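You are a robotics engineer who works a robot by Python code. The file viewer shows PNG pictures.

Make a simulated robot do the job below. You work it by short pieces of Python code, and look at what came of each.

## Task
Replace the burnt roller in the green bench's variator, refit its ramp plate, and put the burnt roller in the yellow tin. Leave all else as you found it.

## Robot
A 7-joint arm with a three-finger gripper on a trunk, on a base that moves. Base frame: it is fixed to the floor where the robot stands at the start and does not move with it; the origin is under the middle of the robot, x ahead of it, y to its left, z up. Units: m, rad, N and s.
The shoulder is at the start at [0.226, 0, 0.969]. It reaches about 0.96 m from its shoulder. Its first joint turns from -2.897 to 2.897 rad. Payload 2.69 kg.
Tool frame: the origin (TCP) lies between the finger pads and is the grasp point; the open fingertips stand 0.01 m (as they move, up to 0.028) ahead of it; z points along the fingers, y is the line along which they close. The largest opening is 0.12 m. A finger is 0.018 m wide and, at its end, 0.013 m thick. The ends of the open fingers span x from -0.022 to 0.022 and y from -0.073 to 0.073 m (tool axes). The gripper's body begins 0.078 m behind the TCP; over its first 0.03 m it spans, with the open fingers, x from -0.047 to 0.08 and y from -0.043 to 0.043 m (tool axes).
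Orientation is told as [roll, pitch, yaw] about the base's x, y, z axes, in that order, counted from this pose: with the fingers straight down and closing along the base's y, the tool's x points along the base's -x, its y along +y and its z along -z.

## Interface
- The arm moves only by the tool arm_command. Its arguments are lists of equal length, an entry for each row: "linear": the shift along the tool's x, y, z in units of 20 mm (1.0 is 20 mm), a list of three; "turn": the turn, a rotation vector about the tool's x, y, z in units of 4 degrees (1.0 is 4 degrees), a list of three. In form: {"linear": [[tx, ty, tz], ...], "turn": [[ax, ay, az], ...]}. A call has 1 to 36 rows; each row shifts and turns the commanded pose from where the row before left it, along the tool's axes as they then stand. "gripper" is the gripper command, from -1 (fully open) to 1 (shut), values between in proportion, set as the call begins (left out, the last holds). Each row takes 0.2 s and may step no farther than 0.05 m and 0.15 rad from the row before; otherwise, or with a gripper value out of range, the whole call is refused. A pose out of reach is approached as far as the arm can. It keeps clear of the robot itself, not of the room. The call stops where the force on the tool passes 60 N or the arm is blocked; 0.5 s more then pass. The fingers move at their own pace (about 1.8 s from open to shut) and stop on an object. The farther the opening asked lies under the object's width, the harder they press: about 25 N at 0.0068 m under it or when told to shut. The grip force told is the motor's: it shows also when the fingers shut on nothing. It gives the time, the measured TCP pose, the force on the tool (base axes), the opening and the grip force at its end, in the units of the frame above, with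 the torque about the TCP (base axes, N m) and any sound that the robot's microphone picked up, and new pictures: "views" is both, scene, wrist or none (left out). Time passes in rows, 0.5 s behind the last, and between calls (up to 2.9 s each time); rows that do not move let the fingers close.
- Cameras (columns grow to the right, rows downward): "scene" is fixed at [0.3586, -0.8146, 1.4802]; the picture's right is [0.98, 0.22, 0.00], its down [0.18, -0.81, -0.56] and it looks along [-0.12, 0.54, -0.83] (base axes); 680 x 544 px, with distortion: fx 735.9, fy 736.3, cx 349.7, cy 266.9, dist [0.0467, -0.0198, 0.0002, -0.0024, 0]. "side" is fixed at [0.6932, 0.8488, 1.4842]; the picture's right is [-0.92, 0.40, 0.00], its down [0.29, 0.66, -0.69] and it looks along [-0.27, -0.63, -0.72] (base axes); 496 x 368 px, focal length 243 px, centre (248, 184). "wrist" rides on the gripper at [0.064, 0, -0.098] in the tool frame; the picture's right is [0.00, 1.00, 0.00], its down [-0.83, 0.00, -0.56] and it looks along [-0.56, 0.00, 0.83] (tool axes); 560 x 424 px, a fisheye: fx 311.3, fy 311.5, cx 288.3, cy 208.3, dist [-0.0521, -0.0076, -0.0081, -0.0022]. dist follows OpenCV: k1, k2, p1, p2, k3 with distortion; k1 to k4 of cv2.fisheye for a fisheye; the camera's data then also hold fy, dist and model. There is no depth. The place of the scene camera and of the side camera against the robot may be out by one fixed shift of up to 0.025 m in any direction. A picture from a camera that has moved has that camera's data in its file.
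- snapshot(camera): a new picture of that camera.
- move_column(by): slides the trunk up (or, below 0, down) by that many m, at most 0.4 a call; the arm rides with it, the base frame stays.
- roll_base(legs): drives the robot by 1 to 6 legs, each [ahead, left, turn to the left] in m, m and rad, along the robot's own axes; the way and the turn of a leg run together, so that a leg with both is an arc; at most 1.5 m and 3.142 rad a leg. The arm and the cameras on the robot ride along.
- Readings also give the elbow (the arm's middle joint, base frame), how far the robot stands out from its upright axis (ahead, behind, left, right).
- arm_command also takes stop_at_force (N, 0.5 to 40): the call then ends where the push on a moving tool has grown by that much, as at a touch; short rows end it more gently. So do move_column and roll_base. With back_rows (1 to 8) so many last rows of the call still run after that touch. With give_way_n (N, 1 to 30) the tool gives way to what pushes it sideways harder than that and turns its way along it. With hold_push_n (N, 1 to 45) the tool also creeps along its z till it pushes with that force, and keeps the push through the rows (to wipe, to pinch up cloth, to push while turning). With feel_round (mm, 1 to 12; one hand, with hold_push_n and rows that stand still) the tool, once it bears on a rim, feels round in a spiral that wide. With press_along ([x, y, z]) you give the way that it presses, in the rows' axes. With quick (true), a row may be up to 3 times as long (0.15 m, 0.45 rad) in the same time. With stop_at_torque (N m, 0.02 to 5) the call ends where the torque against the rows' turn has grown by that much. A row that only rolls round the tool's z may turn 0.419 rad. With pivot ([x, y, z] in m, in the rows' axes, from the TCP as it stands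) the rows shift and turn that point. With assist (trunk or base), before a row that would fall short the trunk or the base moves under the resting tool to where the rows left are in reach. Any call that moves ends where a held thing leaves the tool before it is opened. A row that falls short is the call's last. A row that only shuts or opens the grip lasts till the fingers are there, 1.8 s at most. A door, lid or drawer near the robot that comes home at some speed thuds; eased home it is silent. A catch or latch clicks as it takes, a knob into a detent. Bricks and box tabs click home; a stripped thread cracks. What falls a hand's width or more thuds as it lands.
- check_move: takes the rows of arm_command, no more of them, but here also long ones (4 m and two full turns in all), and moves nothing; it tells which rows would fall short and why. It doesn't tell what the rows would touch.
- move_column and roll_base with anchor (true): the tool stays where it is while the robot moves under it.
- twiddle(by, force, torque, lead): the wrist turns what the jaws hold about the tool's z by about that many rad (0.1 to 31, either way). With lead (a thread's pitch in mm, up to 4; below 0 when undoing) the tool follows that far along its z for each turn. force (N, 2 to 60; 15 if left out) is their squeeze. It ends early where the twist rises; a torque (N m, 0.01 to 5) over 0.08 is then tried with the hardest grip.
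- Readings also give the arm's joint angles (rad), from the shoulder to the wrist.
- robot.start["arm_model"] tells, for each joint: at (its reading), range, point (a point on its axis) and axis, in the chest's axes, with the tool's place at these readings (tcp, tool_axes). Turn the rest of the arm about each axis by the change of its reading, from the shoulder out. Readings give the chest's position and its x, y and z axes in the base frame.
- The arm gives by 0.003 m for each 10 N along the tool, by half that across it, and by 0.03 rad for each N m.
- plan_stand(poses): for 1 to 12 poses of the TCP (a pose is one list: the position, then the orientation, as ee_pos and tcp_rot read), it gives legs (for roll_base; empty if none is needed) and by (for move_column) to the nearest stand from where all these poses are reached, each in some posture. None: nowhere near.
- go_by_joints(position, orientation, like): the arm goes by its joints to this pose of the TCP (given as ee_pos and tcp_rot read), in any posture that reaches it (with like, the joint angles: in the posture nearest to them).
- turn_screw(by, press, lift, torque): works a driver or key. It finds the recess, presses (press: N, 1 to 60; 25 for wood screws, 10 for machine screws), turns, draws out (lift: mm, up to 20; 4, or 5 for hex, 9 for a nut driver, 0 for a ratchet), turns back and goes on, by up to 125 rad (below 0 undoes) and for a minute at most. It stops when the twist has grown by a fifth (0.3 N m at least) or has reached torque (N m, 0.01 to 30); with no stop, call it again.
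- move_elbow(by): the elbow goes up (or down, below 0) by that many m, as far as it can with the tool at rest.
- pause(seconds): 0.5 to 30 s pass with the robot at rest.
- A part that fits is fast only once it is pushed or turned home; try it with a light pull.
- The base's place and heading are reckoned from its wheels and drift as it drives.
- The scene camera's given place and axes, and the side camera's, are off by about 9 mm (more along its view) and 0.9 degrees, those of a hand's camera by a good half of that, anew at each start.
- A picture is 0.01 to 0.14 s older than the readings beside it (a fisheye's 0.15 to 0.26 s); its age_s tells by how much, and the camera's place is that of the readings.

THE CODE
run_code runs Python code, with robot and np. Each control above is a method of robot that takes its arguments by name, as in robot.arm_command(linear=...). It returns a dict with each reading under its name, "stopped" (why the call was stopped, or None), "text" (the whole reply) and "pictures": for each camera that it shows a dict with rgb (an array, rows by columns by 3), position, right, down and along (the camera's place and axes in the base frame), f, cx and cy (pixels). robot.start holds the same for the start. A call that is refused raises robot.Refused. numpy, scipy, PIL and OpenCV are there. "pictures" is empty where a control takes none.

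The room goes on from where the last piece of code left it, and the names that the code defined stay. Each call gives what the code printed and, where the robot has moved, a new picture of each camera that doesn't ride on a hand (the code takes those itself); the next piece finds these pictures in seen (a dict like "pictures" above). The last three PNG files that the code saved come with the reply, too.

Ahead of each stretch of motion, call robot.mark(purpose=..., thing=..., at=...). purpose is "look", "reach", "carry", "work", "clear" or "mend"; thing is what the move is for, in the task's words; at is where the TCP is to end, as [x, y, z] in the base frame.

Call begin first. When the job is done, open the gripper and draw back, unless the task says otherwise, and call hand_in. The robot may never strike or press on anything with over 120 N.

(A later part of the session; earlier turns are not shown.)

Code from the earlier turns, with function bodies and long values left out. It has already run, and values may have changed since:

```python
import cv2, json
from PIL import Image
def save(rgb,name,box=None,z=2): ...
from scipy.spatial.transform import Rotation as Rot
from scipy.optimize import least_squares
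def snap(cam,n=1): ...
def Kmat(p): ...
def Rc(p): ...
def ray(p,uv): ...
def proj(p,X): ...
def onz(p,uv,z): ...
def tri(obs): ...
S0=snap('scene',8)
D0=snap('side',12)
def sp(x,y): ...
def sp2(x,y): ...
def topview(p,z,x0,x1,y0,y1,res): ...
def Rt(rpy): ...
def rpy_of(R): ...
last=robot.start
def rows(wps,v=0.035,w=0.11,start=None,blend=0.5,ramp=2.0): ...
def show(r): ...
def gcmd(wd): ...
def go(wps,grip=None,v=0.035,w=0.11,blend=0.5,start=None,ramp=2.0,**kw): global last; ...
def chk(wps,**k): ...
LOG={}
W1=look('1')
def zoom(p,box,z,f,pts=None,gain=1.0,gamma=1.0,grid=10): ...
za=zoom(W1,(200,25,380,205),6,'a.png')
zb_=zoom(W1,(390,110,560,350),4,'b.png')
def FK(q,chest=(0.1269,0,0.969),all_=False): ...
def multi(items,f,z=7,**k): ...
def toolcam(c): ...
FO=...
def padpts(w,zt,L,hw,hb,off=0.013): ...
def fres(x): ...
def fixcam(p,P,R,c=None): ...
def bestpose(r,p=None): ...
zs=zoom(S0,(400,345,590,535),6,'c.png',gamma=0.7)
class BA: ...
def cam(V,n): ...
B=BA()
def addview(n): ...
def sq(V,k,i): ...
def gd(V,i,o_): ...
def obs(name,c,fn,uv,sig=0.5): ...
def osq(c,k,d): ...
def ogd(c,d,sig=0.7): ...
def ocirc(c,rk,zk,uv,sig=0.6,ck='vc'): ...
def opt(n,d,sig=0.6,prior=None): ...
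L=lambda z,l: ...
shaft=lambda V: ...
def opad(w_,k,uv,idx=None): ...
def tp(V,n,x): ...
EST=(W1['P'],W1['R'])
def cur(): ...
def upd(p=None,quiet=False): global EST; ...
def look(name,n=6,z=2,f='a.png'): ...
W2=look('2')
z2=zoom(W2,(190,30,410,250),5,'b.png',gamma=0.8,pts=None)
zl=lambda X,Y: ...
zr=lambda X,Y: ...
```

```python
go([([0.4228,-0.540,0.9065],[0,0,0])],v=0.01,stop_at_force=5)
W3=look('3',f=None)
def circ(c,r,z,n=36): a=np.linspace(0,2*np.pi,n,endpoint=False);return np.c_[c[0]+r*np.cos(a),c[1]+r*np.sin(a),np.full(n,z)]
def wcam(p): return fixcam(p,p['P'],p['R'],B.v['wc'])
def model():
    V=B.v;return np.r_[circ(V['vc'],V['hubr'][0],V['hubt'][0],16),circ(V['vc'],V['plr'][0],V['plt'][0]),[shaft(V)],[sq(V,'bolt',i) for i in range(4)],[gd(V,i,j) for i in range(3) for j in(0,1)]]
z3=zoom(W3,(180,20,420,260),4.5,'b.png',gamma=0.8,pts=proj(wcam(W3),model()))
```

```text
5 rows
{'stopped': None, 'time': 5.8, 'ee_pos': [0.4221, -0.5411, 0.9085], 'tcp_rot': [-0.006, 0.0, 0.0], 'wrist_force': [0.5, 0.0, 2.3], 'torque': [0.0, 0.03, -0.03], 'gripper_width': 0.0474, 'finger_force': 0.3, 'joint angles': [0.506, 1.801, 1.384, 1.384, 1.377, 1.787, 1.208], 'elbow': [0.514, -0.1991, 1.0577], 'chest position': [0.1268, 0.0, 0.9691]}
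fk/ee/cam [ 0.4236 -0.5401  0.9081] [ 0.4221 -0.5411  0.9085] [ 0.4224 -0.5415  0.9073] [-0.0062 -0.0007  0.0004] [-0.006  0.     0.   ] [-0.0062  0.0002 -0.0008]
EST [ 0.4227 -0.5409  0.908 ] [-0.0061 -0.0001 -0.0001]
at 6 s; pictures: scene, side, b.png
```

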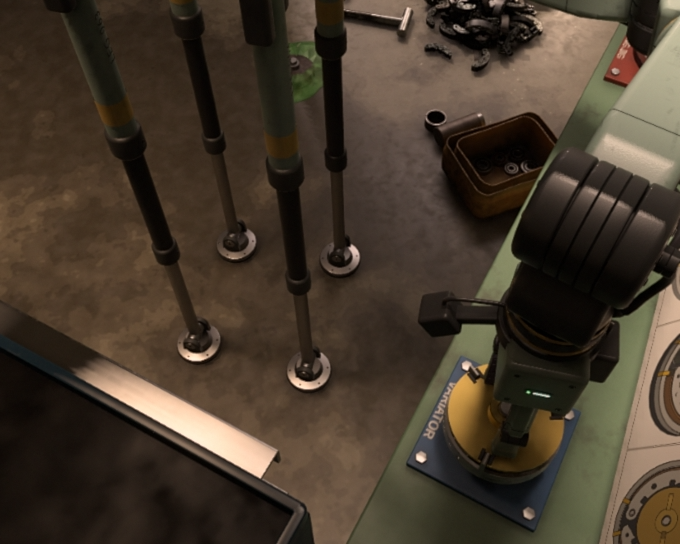

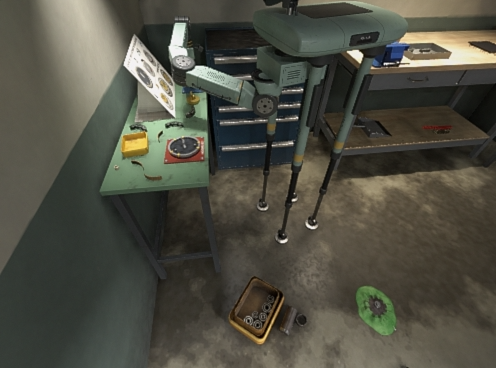

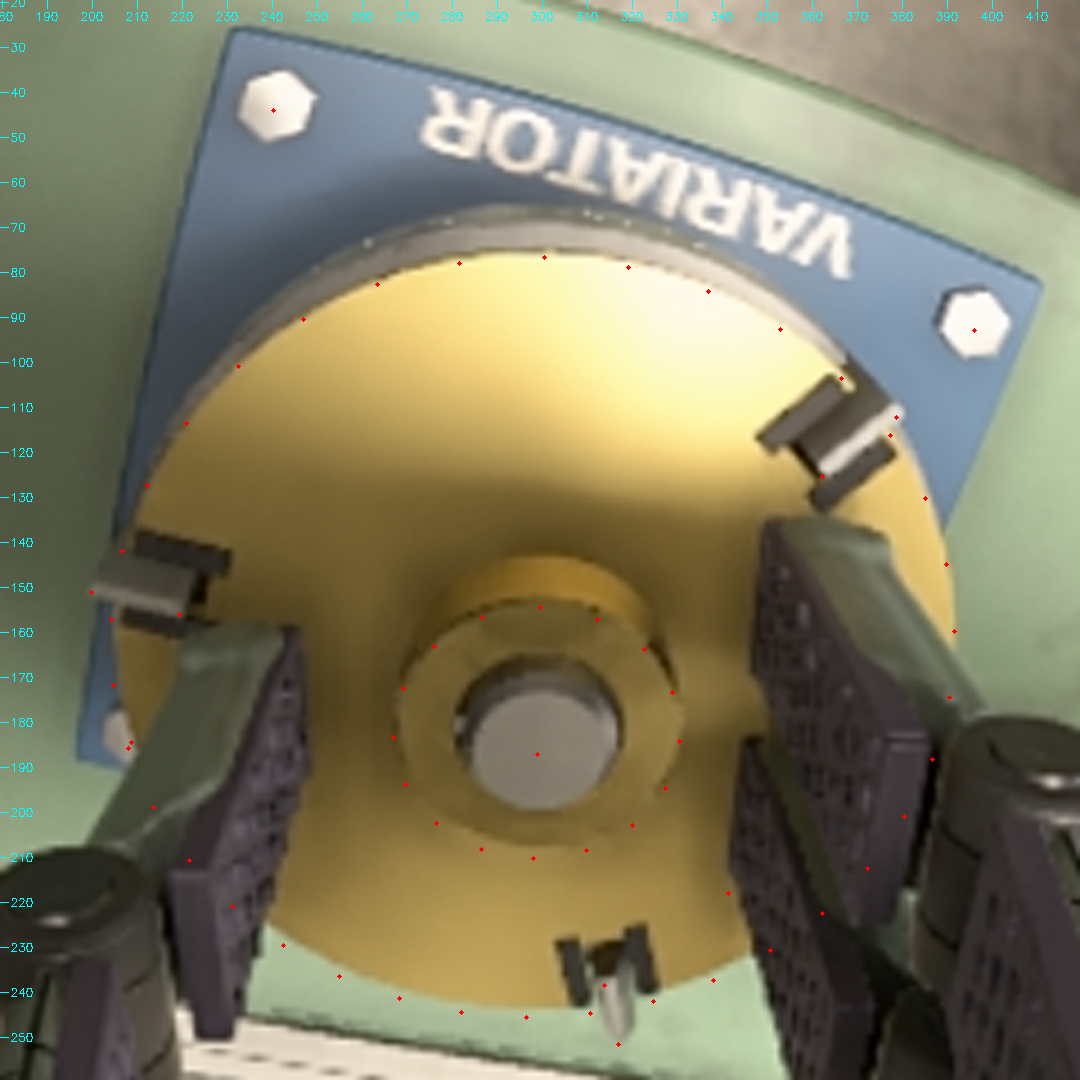

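```python
addview('3')
osq('3','bolt',{0:z3(278,106),1:z3(975,323)});osq('3','base',{0:z3(232,30),1:z3(1043,285),3:z3(77,759)})
obs('shaft','3',shaft,z3(541,748),0.4)
ocirc('3','hubr','hubt',L(z3,[(397,720),(440,636),(540,600),(640,640),(683,720),(640,808),(540,847),(445,810)]))
ocirc('3','hubr','hubb',L(z3,[(450,592),(545,553),(635,592)]))
ocirc('3','plr','plt',L(z3,[(545,250),(378,280),(200,402),(115,650),(340,967),(520,1007),(713,978),(954,620),(925,485),(780,308)]),0.8)
ogd('3',{(1,0):z3(826,468),(0,0):z3(609,976),(2,0):z3(186,607),(1,1):z3(900,410),(0,1):z3(622,1038),(2,1):z3(93,587)})
B.solve(['wc','vc','bolt','base','shaft','hubr','hubt','hubb','plr','plt','guide','z48','p2','p1','p3'],False)
def intool(n,X):
    q=LOG[n];c=B.v['p'+n];return (Rot.from_rotvec(c[3:]).as_matrix()@q['R']).T@(np.array(X)-q['P']-c[:3])
print(intool('3',np.r_[B.v['vc'],B.v['hubb']]))
w1=cam(B.V,'1');sc=cam(B.V,'S')
def topv(p,z,x0,x1,y0,y1,res,f,circles=(),g=0.05):
    im=topview(p,z,x0,x1,y0,y1,res).copy()
    for x in np.arange(np.ceil(x0/g)*g,x1,g):
        Y=int((x1-x)/res);cv2.line(im,(0,Y),(10,Y),(0,255,255),1);cv2.putText(im,'%.2f'%x,(12,Y+4),0,.4,(0,255,255),1)
    for y in np.arange(np.ceil(y0/g)*g,y1,g):
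        X=int((y1-y)/res);cv2.line(im,(X,0),(X,10),(0,255,255),1);cv2.putText(im,'%.2f'%y,(X-18,22),0,.4,(0,255,255),1)
    for x,y,r in circles: cv2.circle(im,(int((y1-y)/res),int((x1-x)/res)),int(r/res),(255,0,0),1)
    Image.fromarray(im).save(f)
    return lambda X,Y:np.array([x1-Y*res,y1-X*res,z])
cs=[(0.523,-0.135,0.049),(0.405,-0.657,0.049)]
topv(sc,0.817,0.25,0.7,-0.75,0.05,0.0008,'a.png',cs);topv(w1,0.817,0.25,0.95,-0.8,0.1,0.0009,'b.png',cs)
```

```text
wc [ 6.4 -3.9 -9.5  2.5 -1.9 -4. ] +- [0.7 0.2 1.2 2.  1.6 1.2]
p1 [-1.3  1.5 -0.4  1.3  0.8  0.3] +- [0.5 0.5 0.5 1.4 1.3 1.1]
vc [ 422.7 -540. ] +- [1.  0.5]
bolt [ 50.1 827.9] +- [0.2 1.7]
base [ 59.5 823.6] +- [0.3 1.7]
shaft [  8.  891.6] +- [10.   1.5]
hubr [14.8] +- [0.1]
hubt [887.9] +- [1.5]
hubb [876.2] +- [1.6]
plr [48.3] +- [0.2]
plt [875.7] +- [1.6]
guide [241.4  39.7  49.9 881. ] +- [2.8 0.2 0.3 1.5]
p2 [ 0.7 -0.1 -0.3  0.1 -0.1 -0.1] +- [0.5 0.5 0.5 1.1 1.1 1.1]
z48 [27.5] +- [0.5]
p3 [ 0.3 -0.2  0.5  0.1 -0.2 -0.4] +- [0.5 0.5 0.5 1.1 1.1 1.1]
[0.0003 0.0013 0.0323]
at 6 s; pictures: a.png, b.png
```

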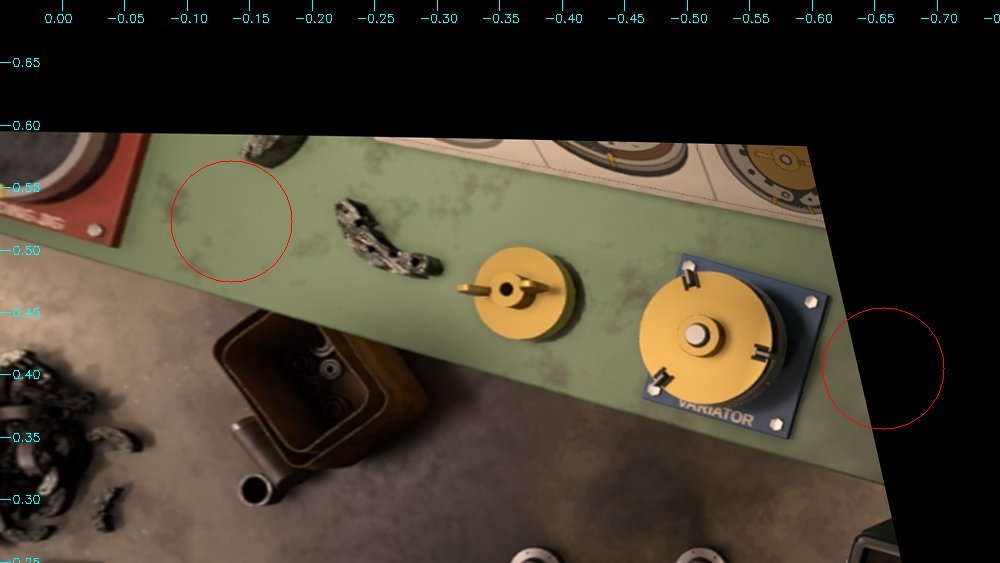

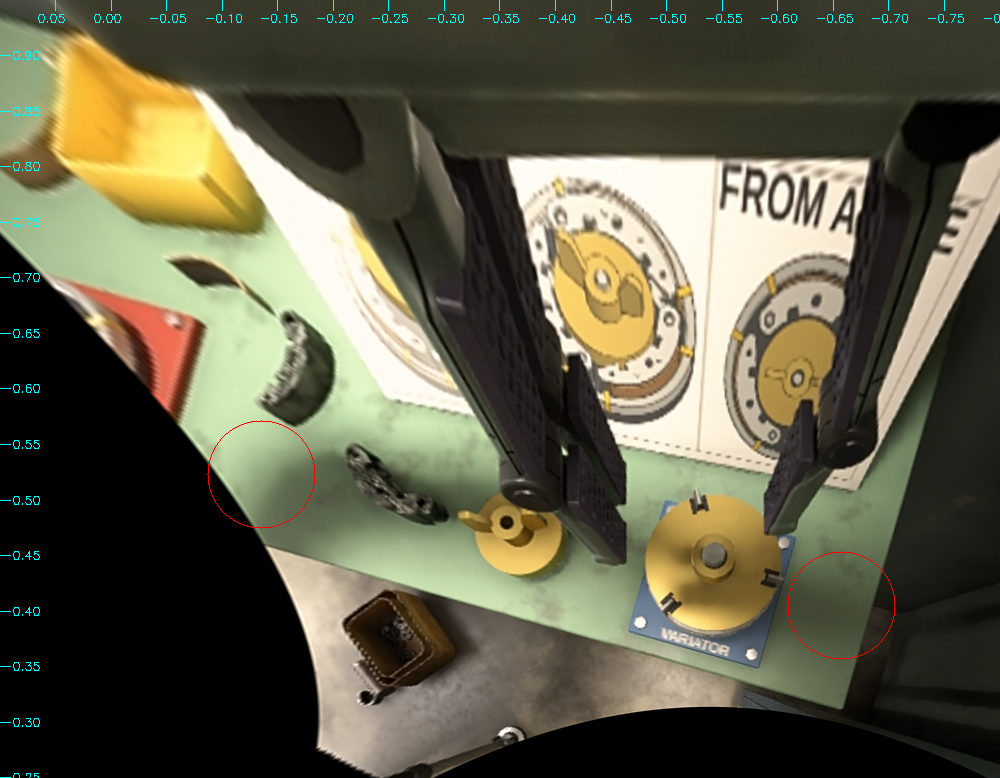

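```python
def raw(a,still=0,grip=None,**kw):
    global last
    a=dict(linear=a['linear']+[[0,0,0]]*still,turn=a['turn']+[[0,0,0]]*still)
    if grip is not None: kw['gripper']=gcmd(grip)
    last=robot.arm_command(**a,**kw); show(last); return last
raw(rows([(EST[0]+[-0.0002,0.001,-0.0025],None)],v=0.002),still=1,grip=0.0)
W4=look('4',f=None)
z4=zoom(W4,(180,20,420,260),4.5,'b.png',gamma=0.8,pts=proj(wcam(W4),model()))
```

```text
{'stopped': None, 'time': 7.7, 'ee_pos': [0.4218, -0.5394, 0.9084], 'tcp_rot': [-0.006, -0.003, -0.001], 'wrist_force': [0.3, -2.2, 9.1], 'torque': [0.03, -0.03, -0.07], 'gripper_width': 0.0278, 'finger_force': 24.8, 'joint angles': [0.504, 1.801, 1.384, 1.391, 1.379, 1.785, 1.206], 'elbow': [0.5151, -0.1967, 1.0584], 'chest position': [0.1267, 0.0001, 0.9691]}
fk/ee/cam [ 0.4228 -0.5394  0.9077] [ 0.4218 -0.5394  0.9084] [ 0.4228 -0.5394  0.9076] [-0.008  -0.0037 -0.0018] [-0.006 -0.003 -0.001] [-0.0036 -0.0027  0.0006]
EST [ 0.4225 -0.5394  0.9079] [-0.0059 -0.0031 -0.0007]
at 8 s; pictures: scene, side, b.png
```

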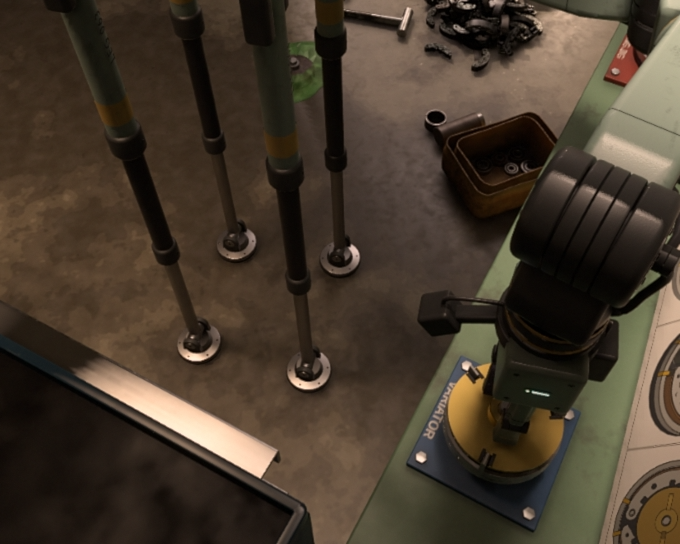

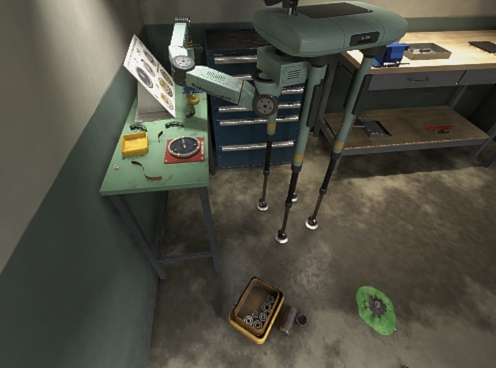

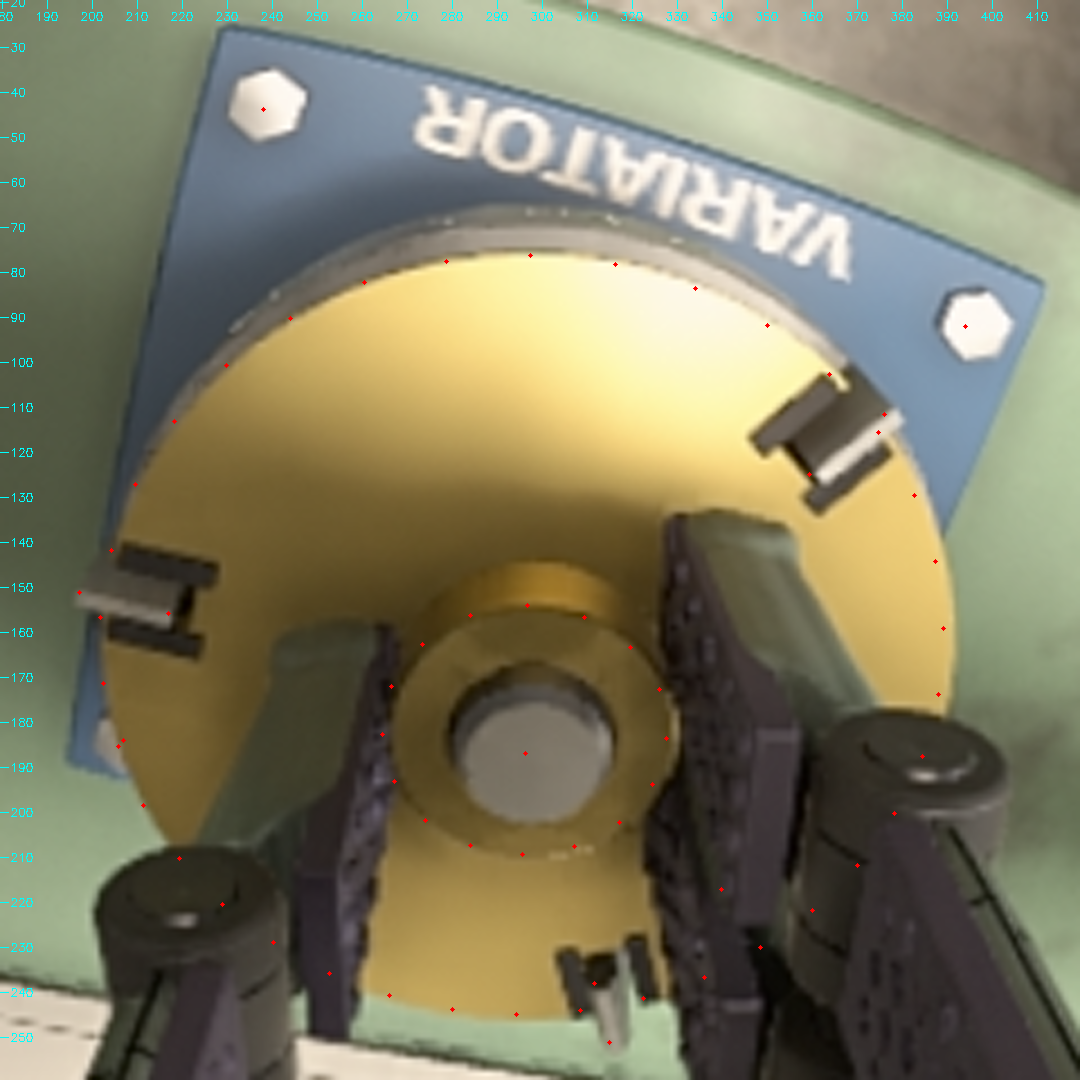

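```python
W4b=look('4b',f=None)
print(W4['position'],W4b['position'],W4['age_s'],W4b['age_s'])
z4=zoom(W4b,(180,20,420,260),4.5,'b.png',gamma=0.8,pts=proj(wcam(W4b),model()))
d=np.clip(128+3*(W4b['f32']-W4['f32']),0,255).astype(np.uint8);save(d,'a.png',None,1.5)
zoom(W4b['S'],(420,350,590,500),6,'c.png',gamma=0.6)
```

```text
fk/ee/cam [ 0.4228 -0.5394  0.9077] [ 0.4218 -0.5394  0.9084] [ 0.4228 -0.5394  0.9076] [-0.008  -0.0037 -0.0018] [-0.006 -0.003 -0.001] [-0.0036 -0.0027  0.0006]
EST [ 0.4225 -0.5394  0.9079] [-0.0059 -0.0031 -0.0007]
[ 0.3585 -0.5391  1.0054] [ 0.3585 -0.5391  1.0054] 0.206 0.206
at 8 s; pictures: b.png, a.png, c.png
```

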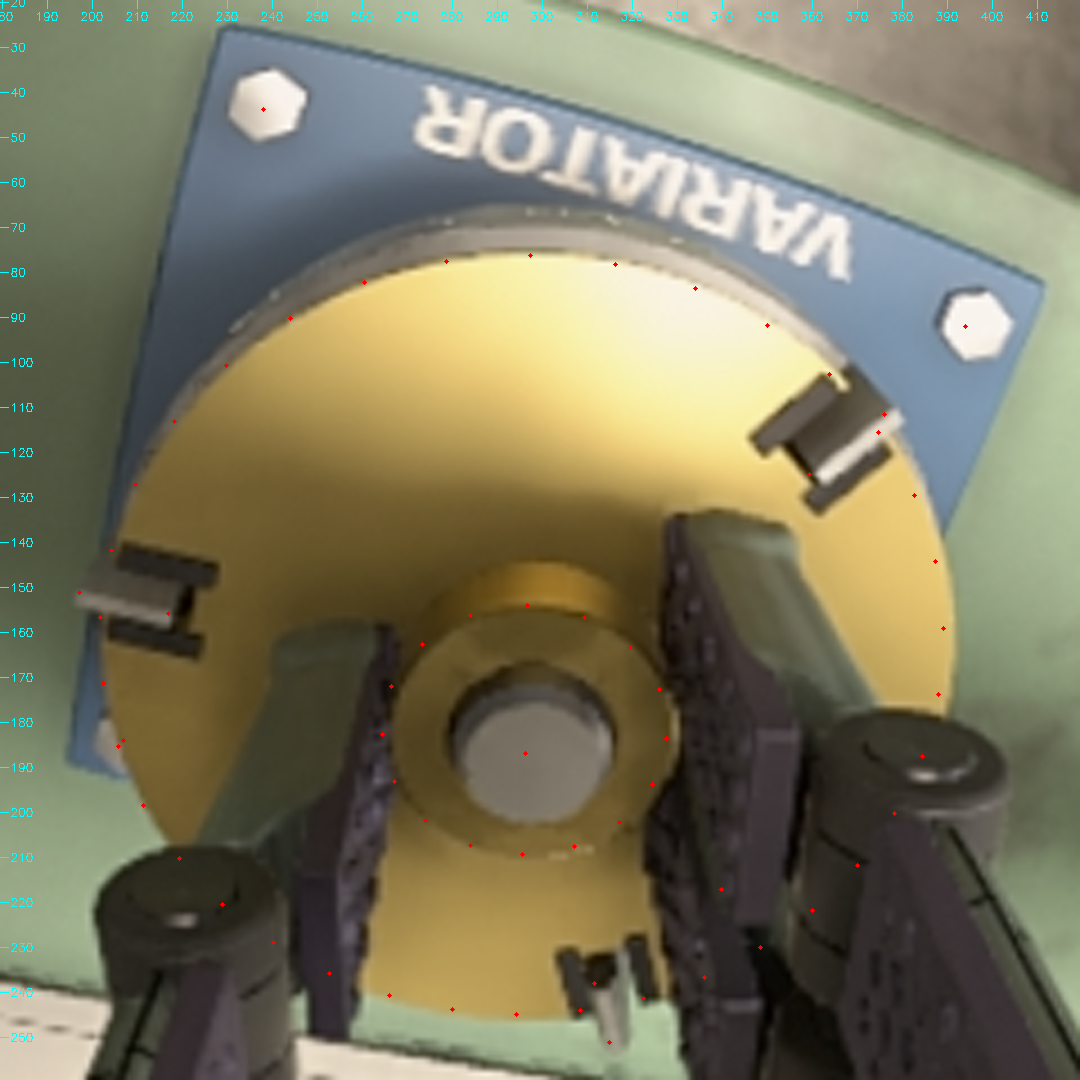

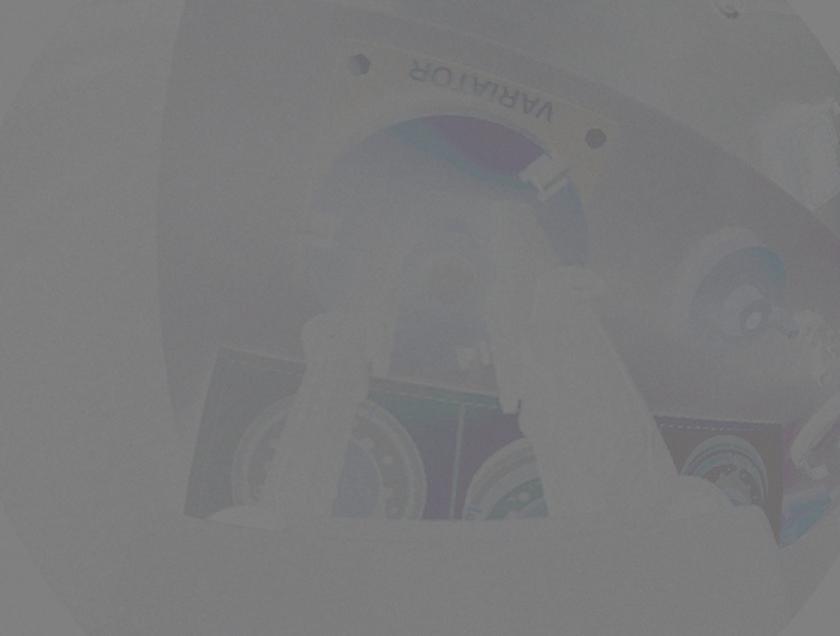

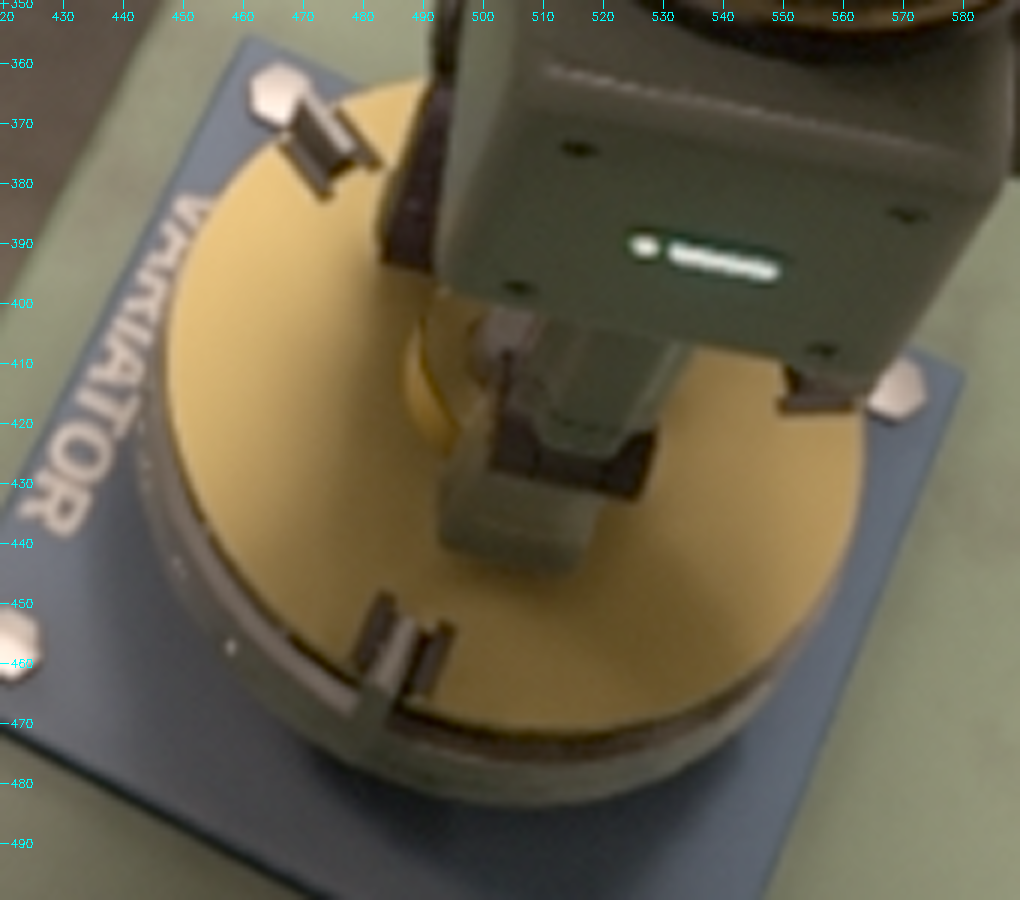

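```python
def go(wps,grip=None,v=0.035,w=0.11,blend=0.5,start=None,ramp=2.0,still=1,**kw):
    a=rows(wps,v,w,start=start,blend=blend,ramp=ramp); print(len(a['linear']),'rows'); return raw(a,still,grip,**kw)
PG=EST
robot.mark(purpose='carry',thing='ramp plate',at=[0.522,-0.122,0.86])
go([([0.4225,-0.5397,0.945],[0,0,0])],v=0.01,stop_at_force=25)
W5=look('5',f=None)
z5=zoom(W5,(180,20,420,260),4.5,'b.png',gamma=0.8)
zoom(W5['S'],(420,330,600,500),6,'c.png',gamma=0.6)
zoom(snap('side',6),(165,55,220,105),16,'a.png',gamma=0.7)
```

```text
6 rows
{'stopped': None, 'time': 9.8, 'ee_pos': [0.4222, -0.5385, 0.9423], 'tcp_rot': [0.003, -0.001, 0.0], 'wrist_force': [0.3, 0.6, -1.9], 'torque': [0.01, 0.02, -0.02], 'gripper_width': 0.0278, 'finger_force': 24.8, 'joint angles': [0.525, 1.848, 1.36, 1.332, 1.344, 1.838, 1.225], 'elbow': [0.5048, -0.2028, 1.0754], 'chest position': [0.127, -0.0002, 0.969]}
fk/ee/cam [ 0.4232 -0.5384  0.9406] [ 0.4222 -0.5385  0.9423] [ 0.4241 -0.5379  0.9393] [ 0.0033 -0.0025 -0.0001] [ 0.003 -0.001  0.   ] [ 0.0049 -0.0019  0.0009]
EST [ 0.4232 -0.5383  0.9407] [ 0.0037 -0.0018  0.0003]
at 10 s; pictures: scene, side, b.png, c.png, a.png
```

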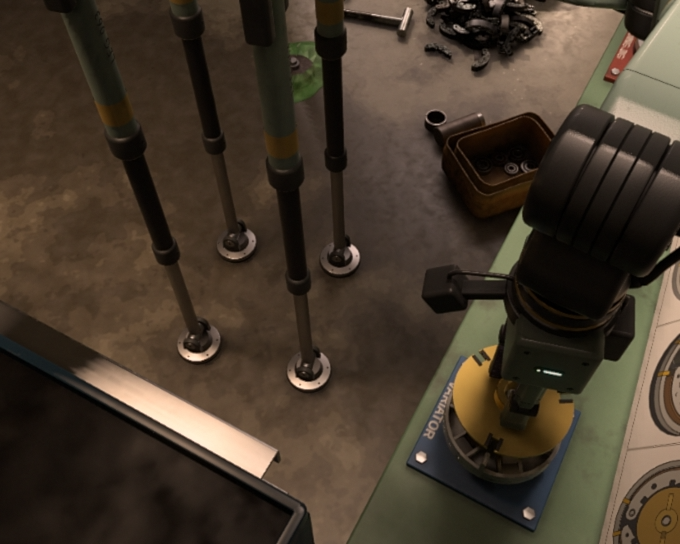

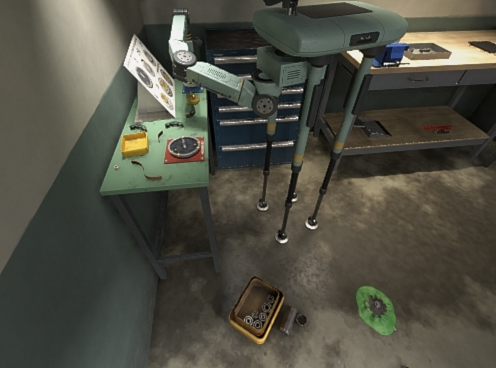

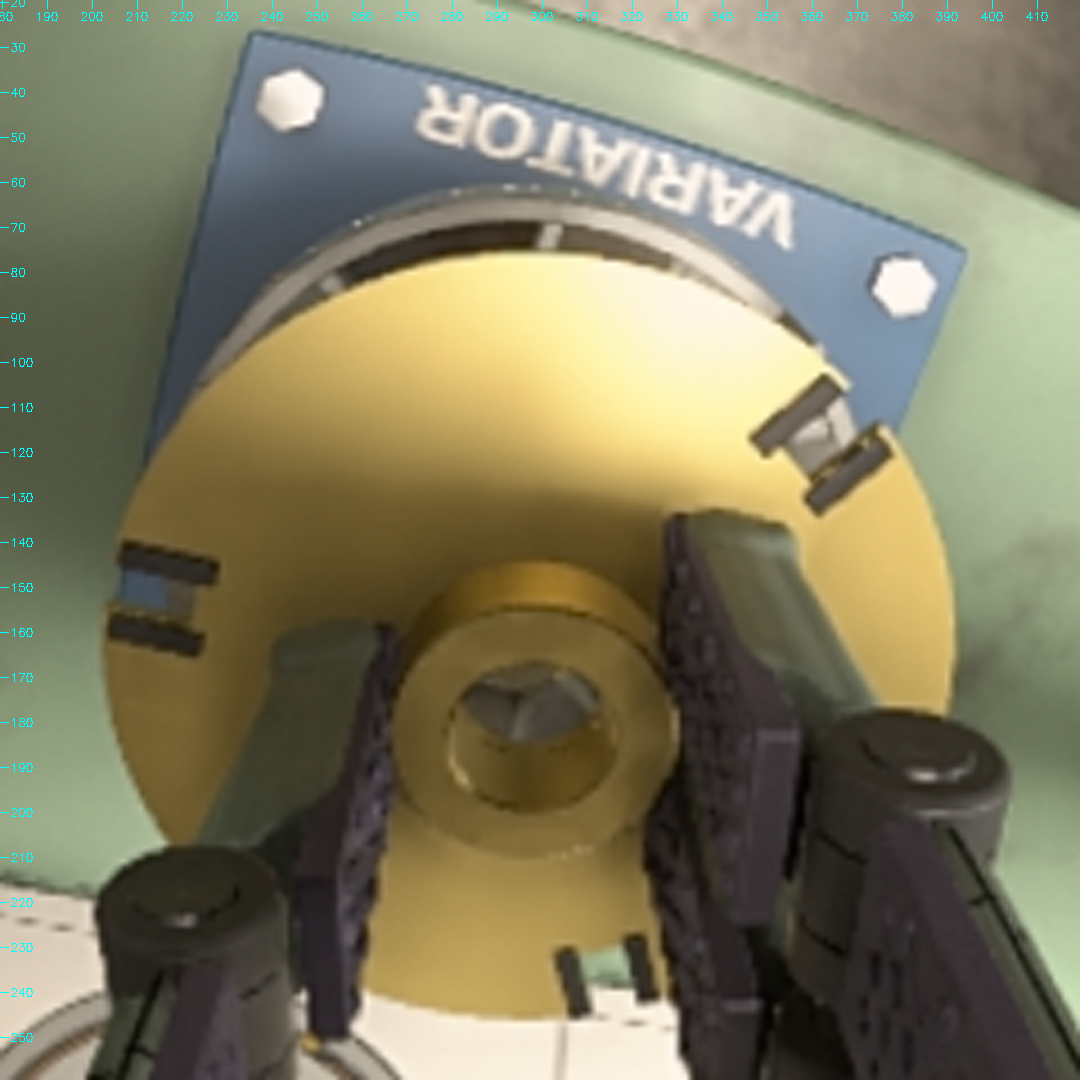

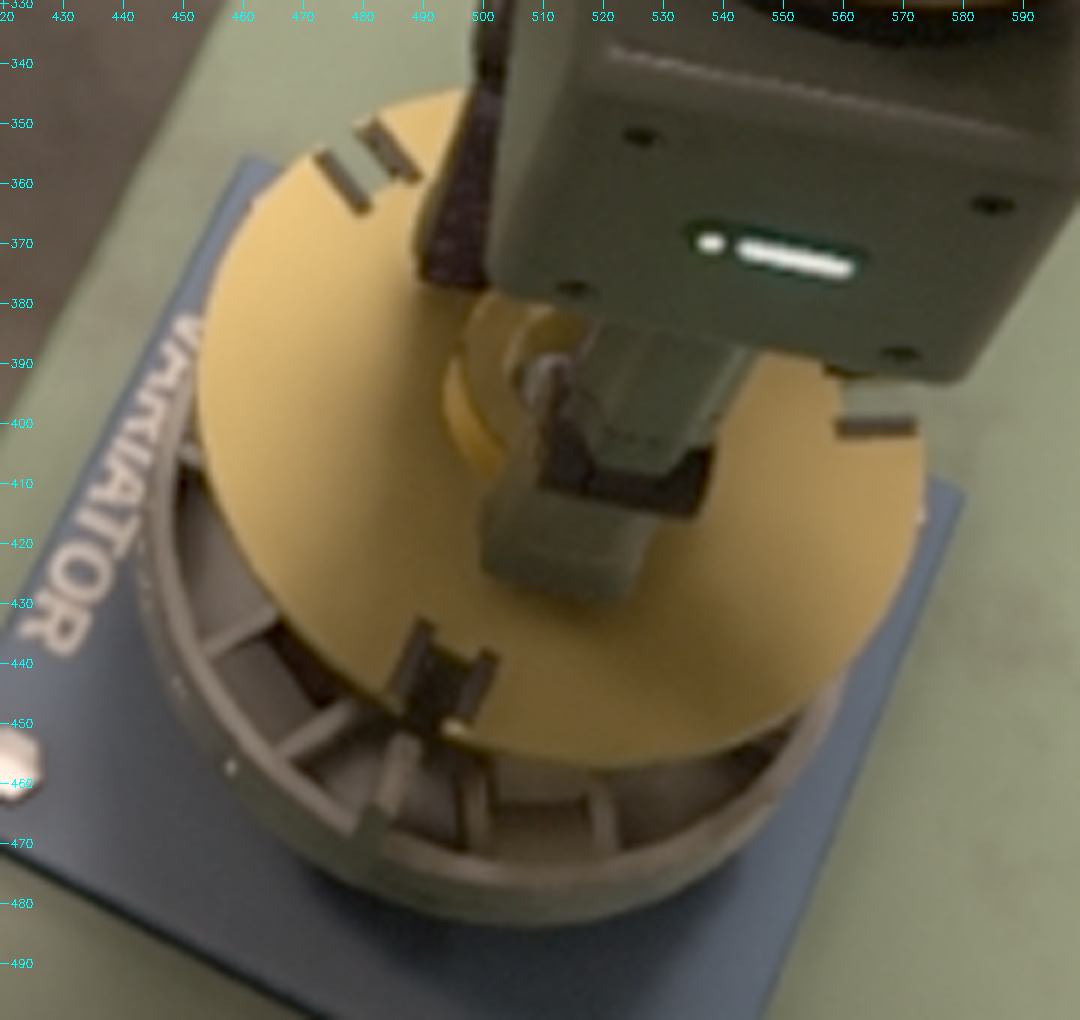

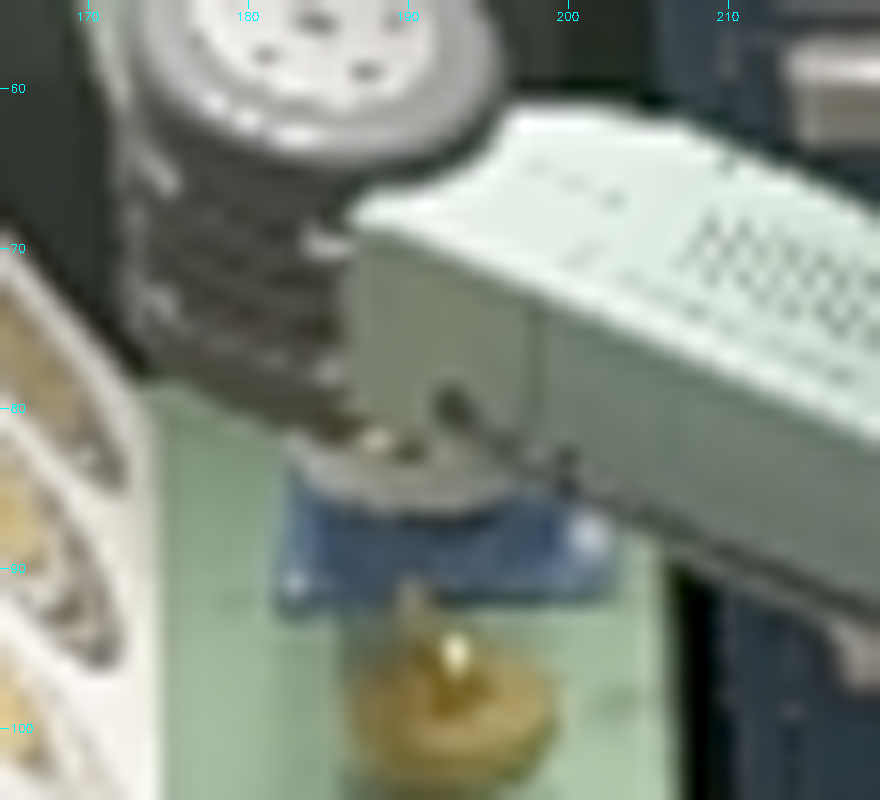

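```python
CMD=(np.array([0.4229,-0.5387,0.9407]),Rt([0.004,-0.001,0.0002]))
def cur(): return CMD
def raw(a,still=0,grip=None,**kw):
    global last,CMD
    a=dict(linear=a['linear']+[[0,0,0]]*still,turn=a['turn']+[[0,0,0]]*still)
    if grip is not None: kw['gripper']=gcmd(grip)
    last=robot.arm_command(**a,**kw); show(last)
    p,R=CMD
    for l,t in zip(a['linear'],a['turn']):
        p=p+R@np.array(l)*0.02; R=R@Rot.from_rotvec(np.array(t)*np.radians(4)).as_matrix()
    CMD=(p,R)
    if last['stopped']: upd(); CMD=EST
    print('CMD',CMD[0],rpy_of(CMD[1])); return last
wp=[([0.44,-0.47,0.952],[0,0,0]),([0.518,-0.14,0.935],[0,0,0]),([0.522,-0.122,0.878],[0,0,0])]
chk(wp)
go(wp,v=0.035,blend=0.7)
W6=look('6')
S6=snap('scene',8)
zs6=zoom(S6,(435,355,575,495),7.5,'b.png',gamma=0.6)
```

```text
every row is in reach
16 rows
{'stopped': None, 'time': 13.3, 'ee_pos': [0.5214, -0.1219, 0.8782], 'tcp_rot': [0.001, 0.003, 0.0], 'wrist_force': [0.6, 0.3, -0.9], 'torque': [0.03, 0.04, -0.03], 'gripper_width': 0.0278, 'finger_force': 24.3, 'joint angles': [-0.824, 1.794, 1.201, 2.323, 1.152, 1.681, 1.578], 'elbow': [0.4855, 0.2337, 1.0607], 'chest position': [0.127, -0.0001, 0.9688]}
CMD [ 0.522 -0.122  0.878] [0. 0. 0.]
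fk/ee/cam [ 0.522  -0.1221  0.8779] [ 0.5214 -0.1219  0.8782] [ 0.5221 -0.1229  0.8775] [ 0.004   0.0021 -0.0002] [ 0.001  0.003 -0.   ] [0.0033 0.0026 0.0009]
EST [ 0.5218 -0.1223  0.8779] [0.0027 0.0026 0.0002]
at 13 s; pictures: scene, side, a.png, b.png
```

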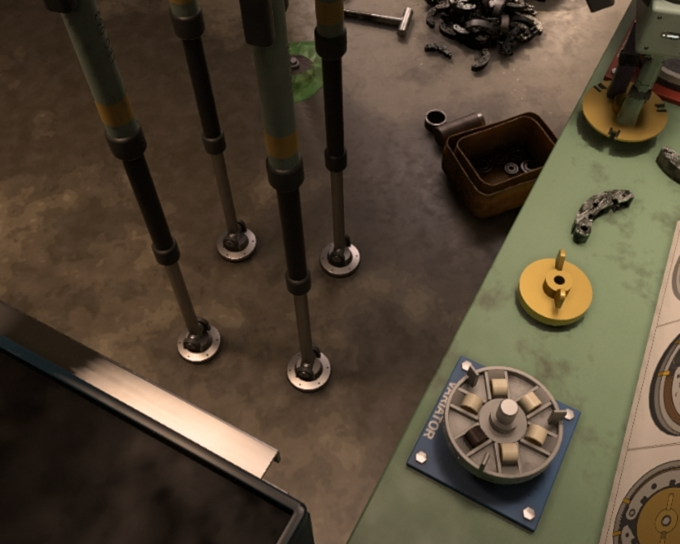

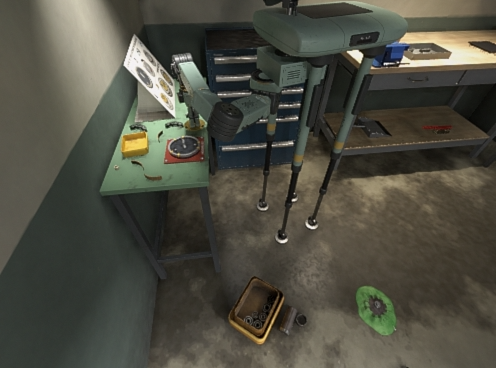

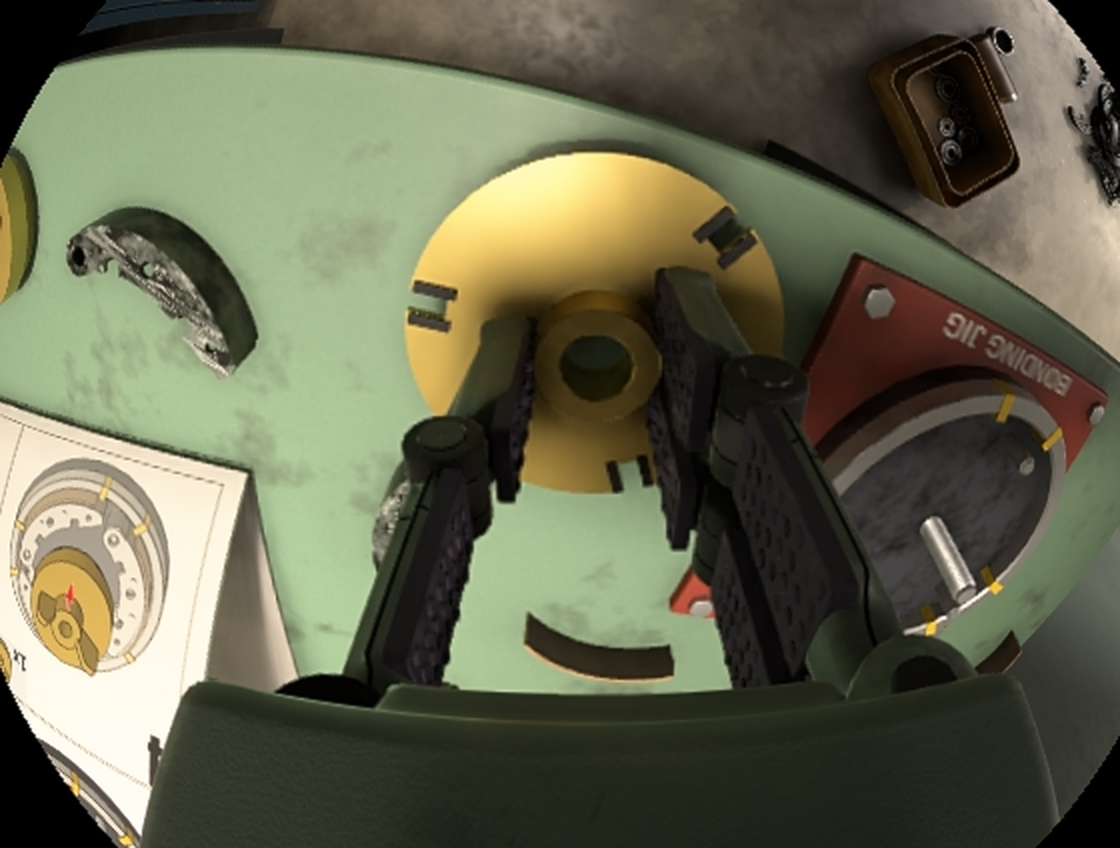

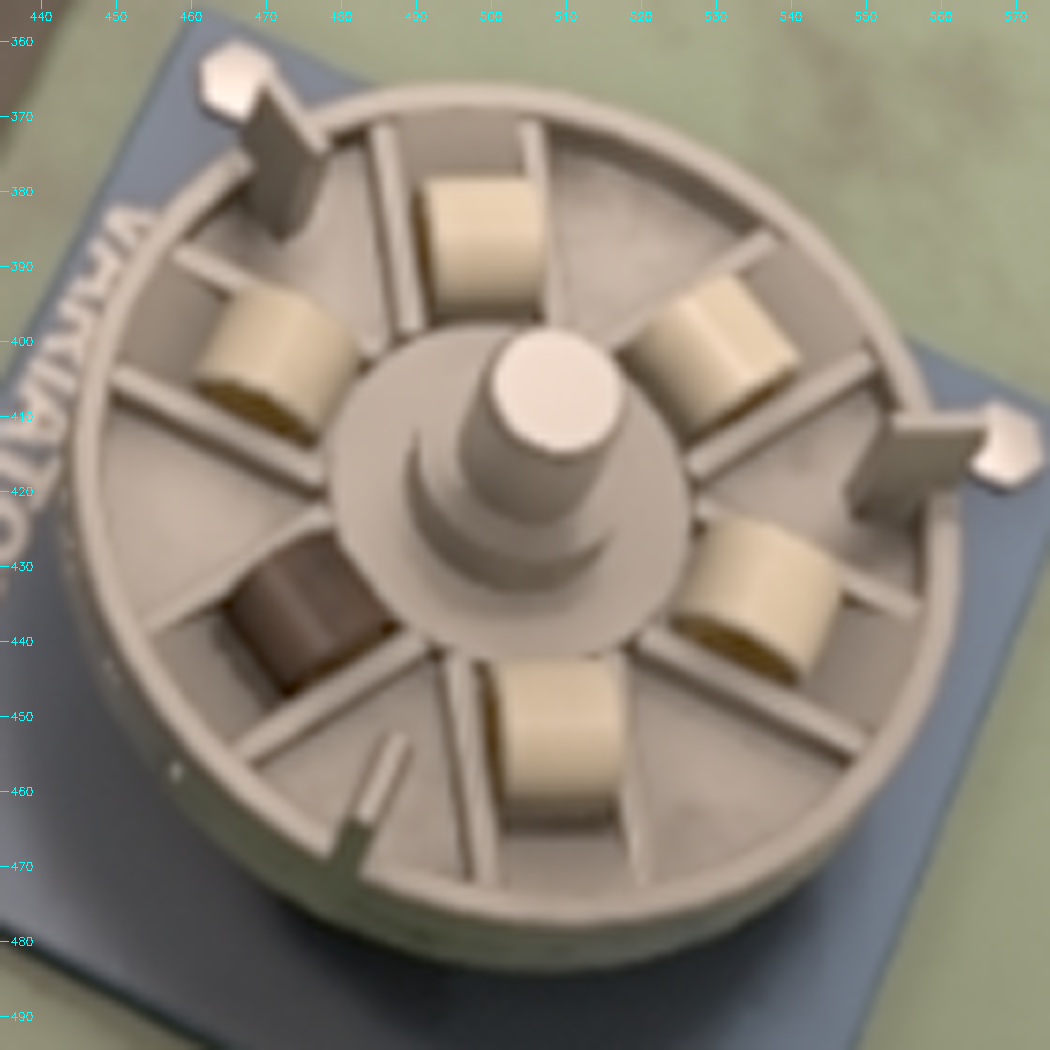

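```python
def down(steps,**kw):
    R=CMD[1]; return raw(dict(linear=[(R.T@np.array([0,0,-d])/0.02).tolist() for d in steps],turn=[[0,0,0]]*len(steps)),**kw)
down([0.004,0.005,0.005,0.004,0.003]+[0.0012]*13,stop_at_force=3.5)
W7=look('7',f=None)
z7=zoom(W7,(180,20,420,260),4.5,'b.png',gamma=0.8)
zoom(W7['S'],(560,60,680,200),6,'c.png',gamma=0.6)
```

```text
{'stopped': "stopped in row 13: the force on the tool changed by as much as was asked; the commanded pose now lies on the row's line, as far along as the tool got", 'time': 16.4, 'ee_pos': [0.5201, -0.1221, 0.8517], 'tcp_rot': [0.0, 0.002, 0.001], 'wrist_force': [1.1, 1.1, 0.3], 'torque': [-0.01, -0.02, 0.02], 'gripper_width': 0.0278, 'finger_force': 24.8, 'joint angles': [-0.826, 1.763, 1.265, 2.356, 1.218, 1.646, 1.567], 'elbow': [0.4884, 0.2384, 1.0492], 'chest position': [0.1269, -0.0001, 0.9687]}
fk/ee/cam [ 0.5219 -0.1224  0.8512] [ 0.5201 -0.1221  0.8517] [ 0.5202 -0.1239  0.8502] [0.0013 0.0006 0.0015] [-0.     0.002  0.001] [0.0019 0.0026 0.002 ]
EST [ 0.5207 -0.1228  0.851 ] [0.0011 0.0017 0.0015]
CMD [ 0.5207 -0.1228  0.851 ] [0.0011 0.0017 0.0015]
fk/ee/cam [ 0.5219 -0.1224  0.8512] [ 0.5201 -0.1221  0.8517] [ 0.5202 -0.1239  0.8502] [0.0013 0.0006 0.0015] [-0.     0.002  0.001] [0.0019 0.0026 0.002 ]
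EST [ 0.5207 -0.1228  0.851 ] [0.0011 0.0017 0.0015]
at 16 s; pictures: scene, side, b.png, c.png
```

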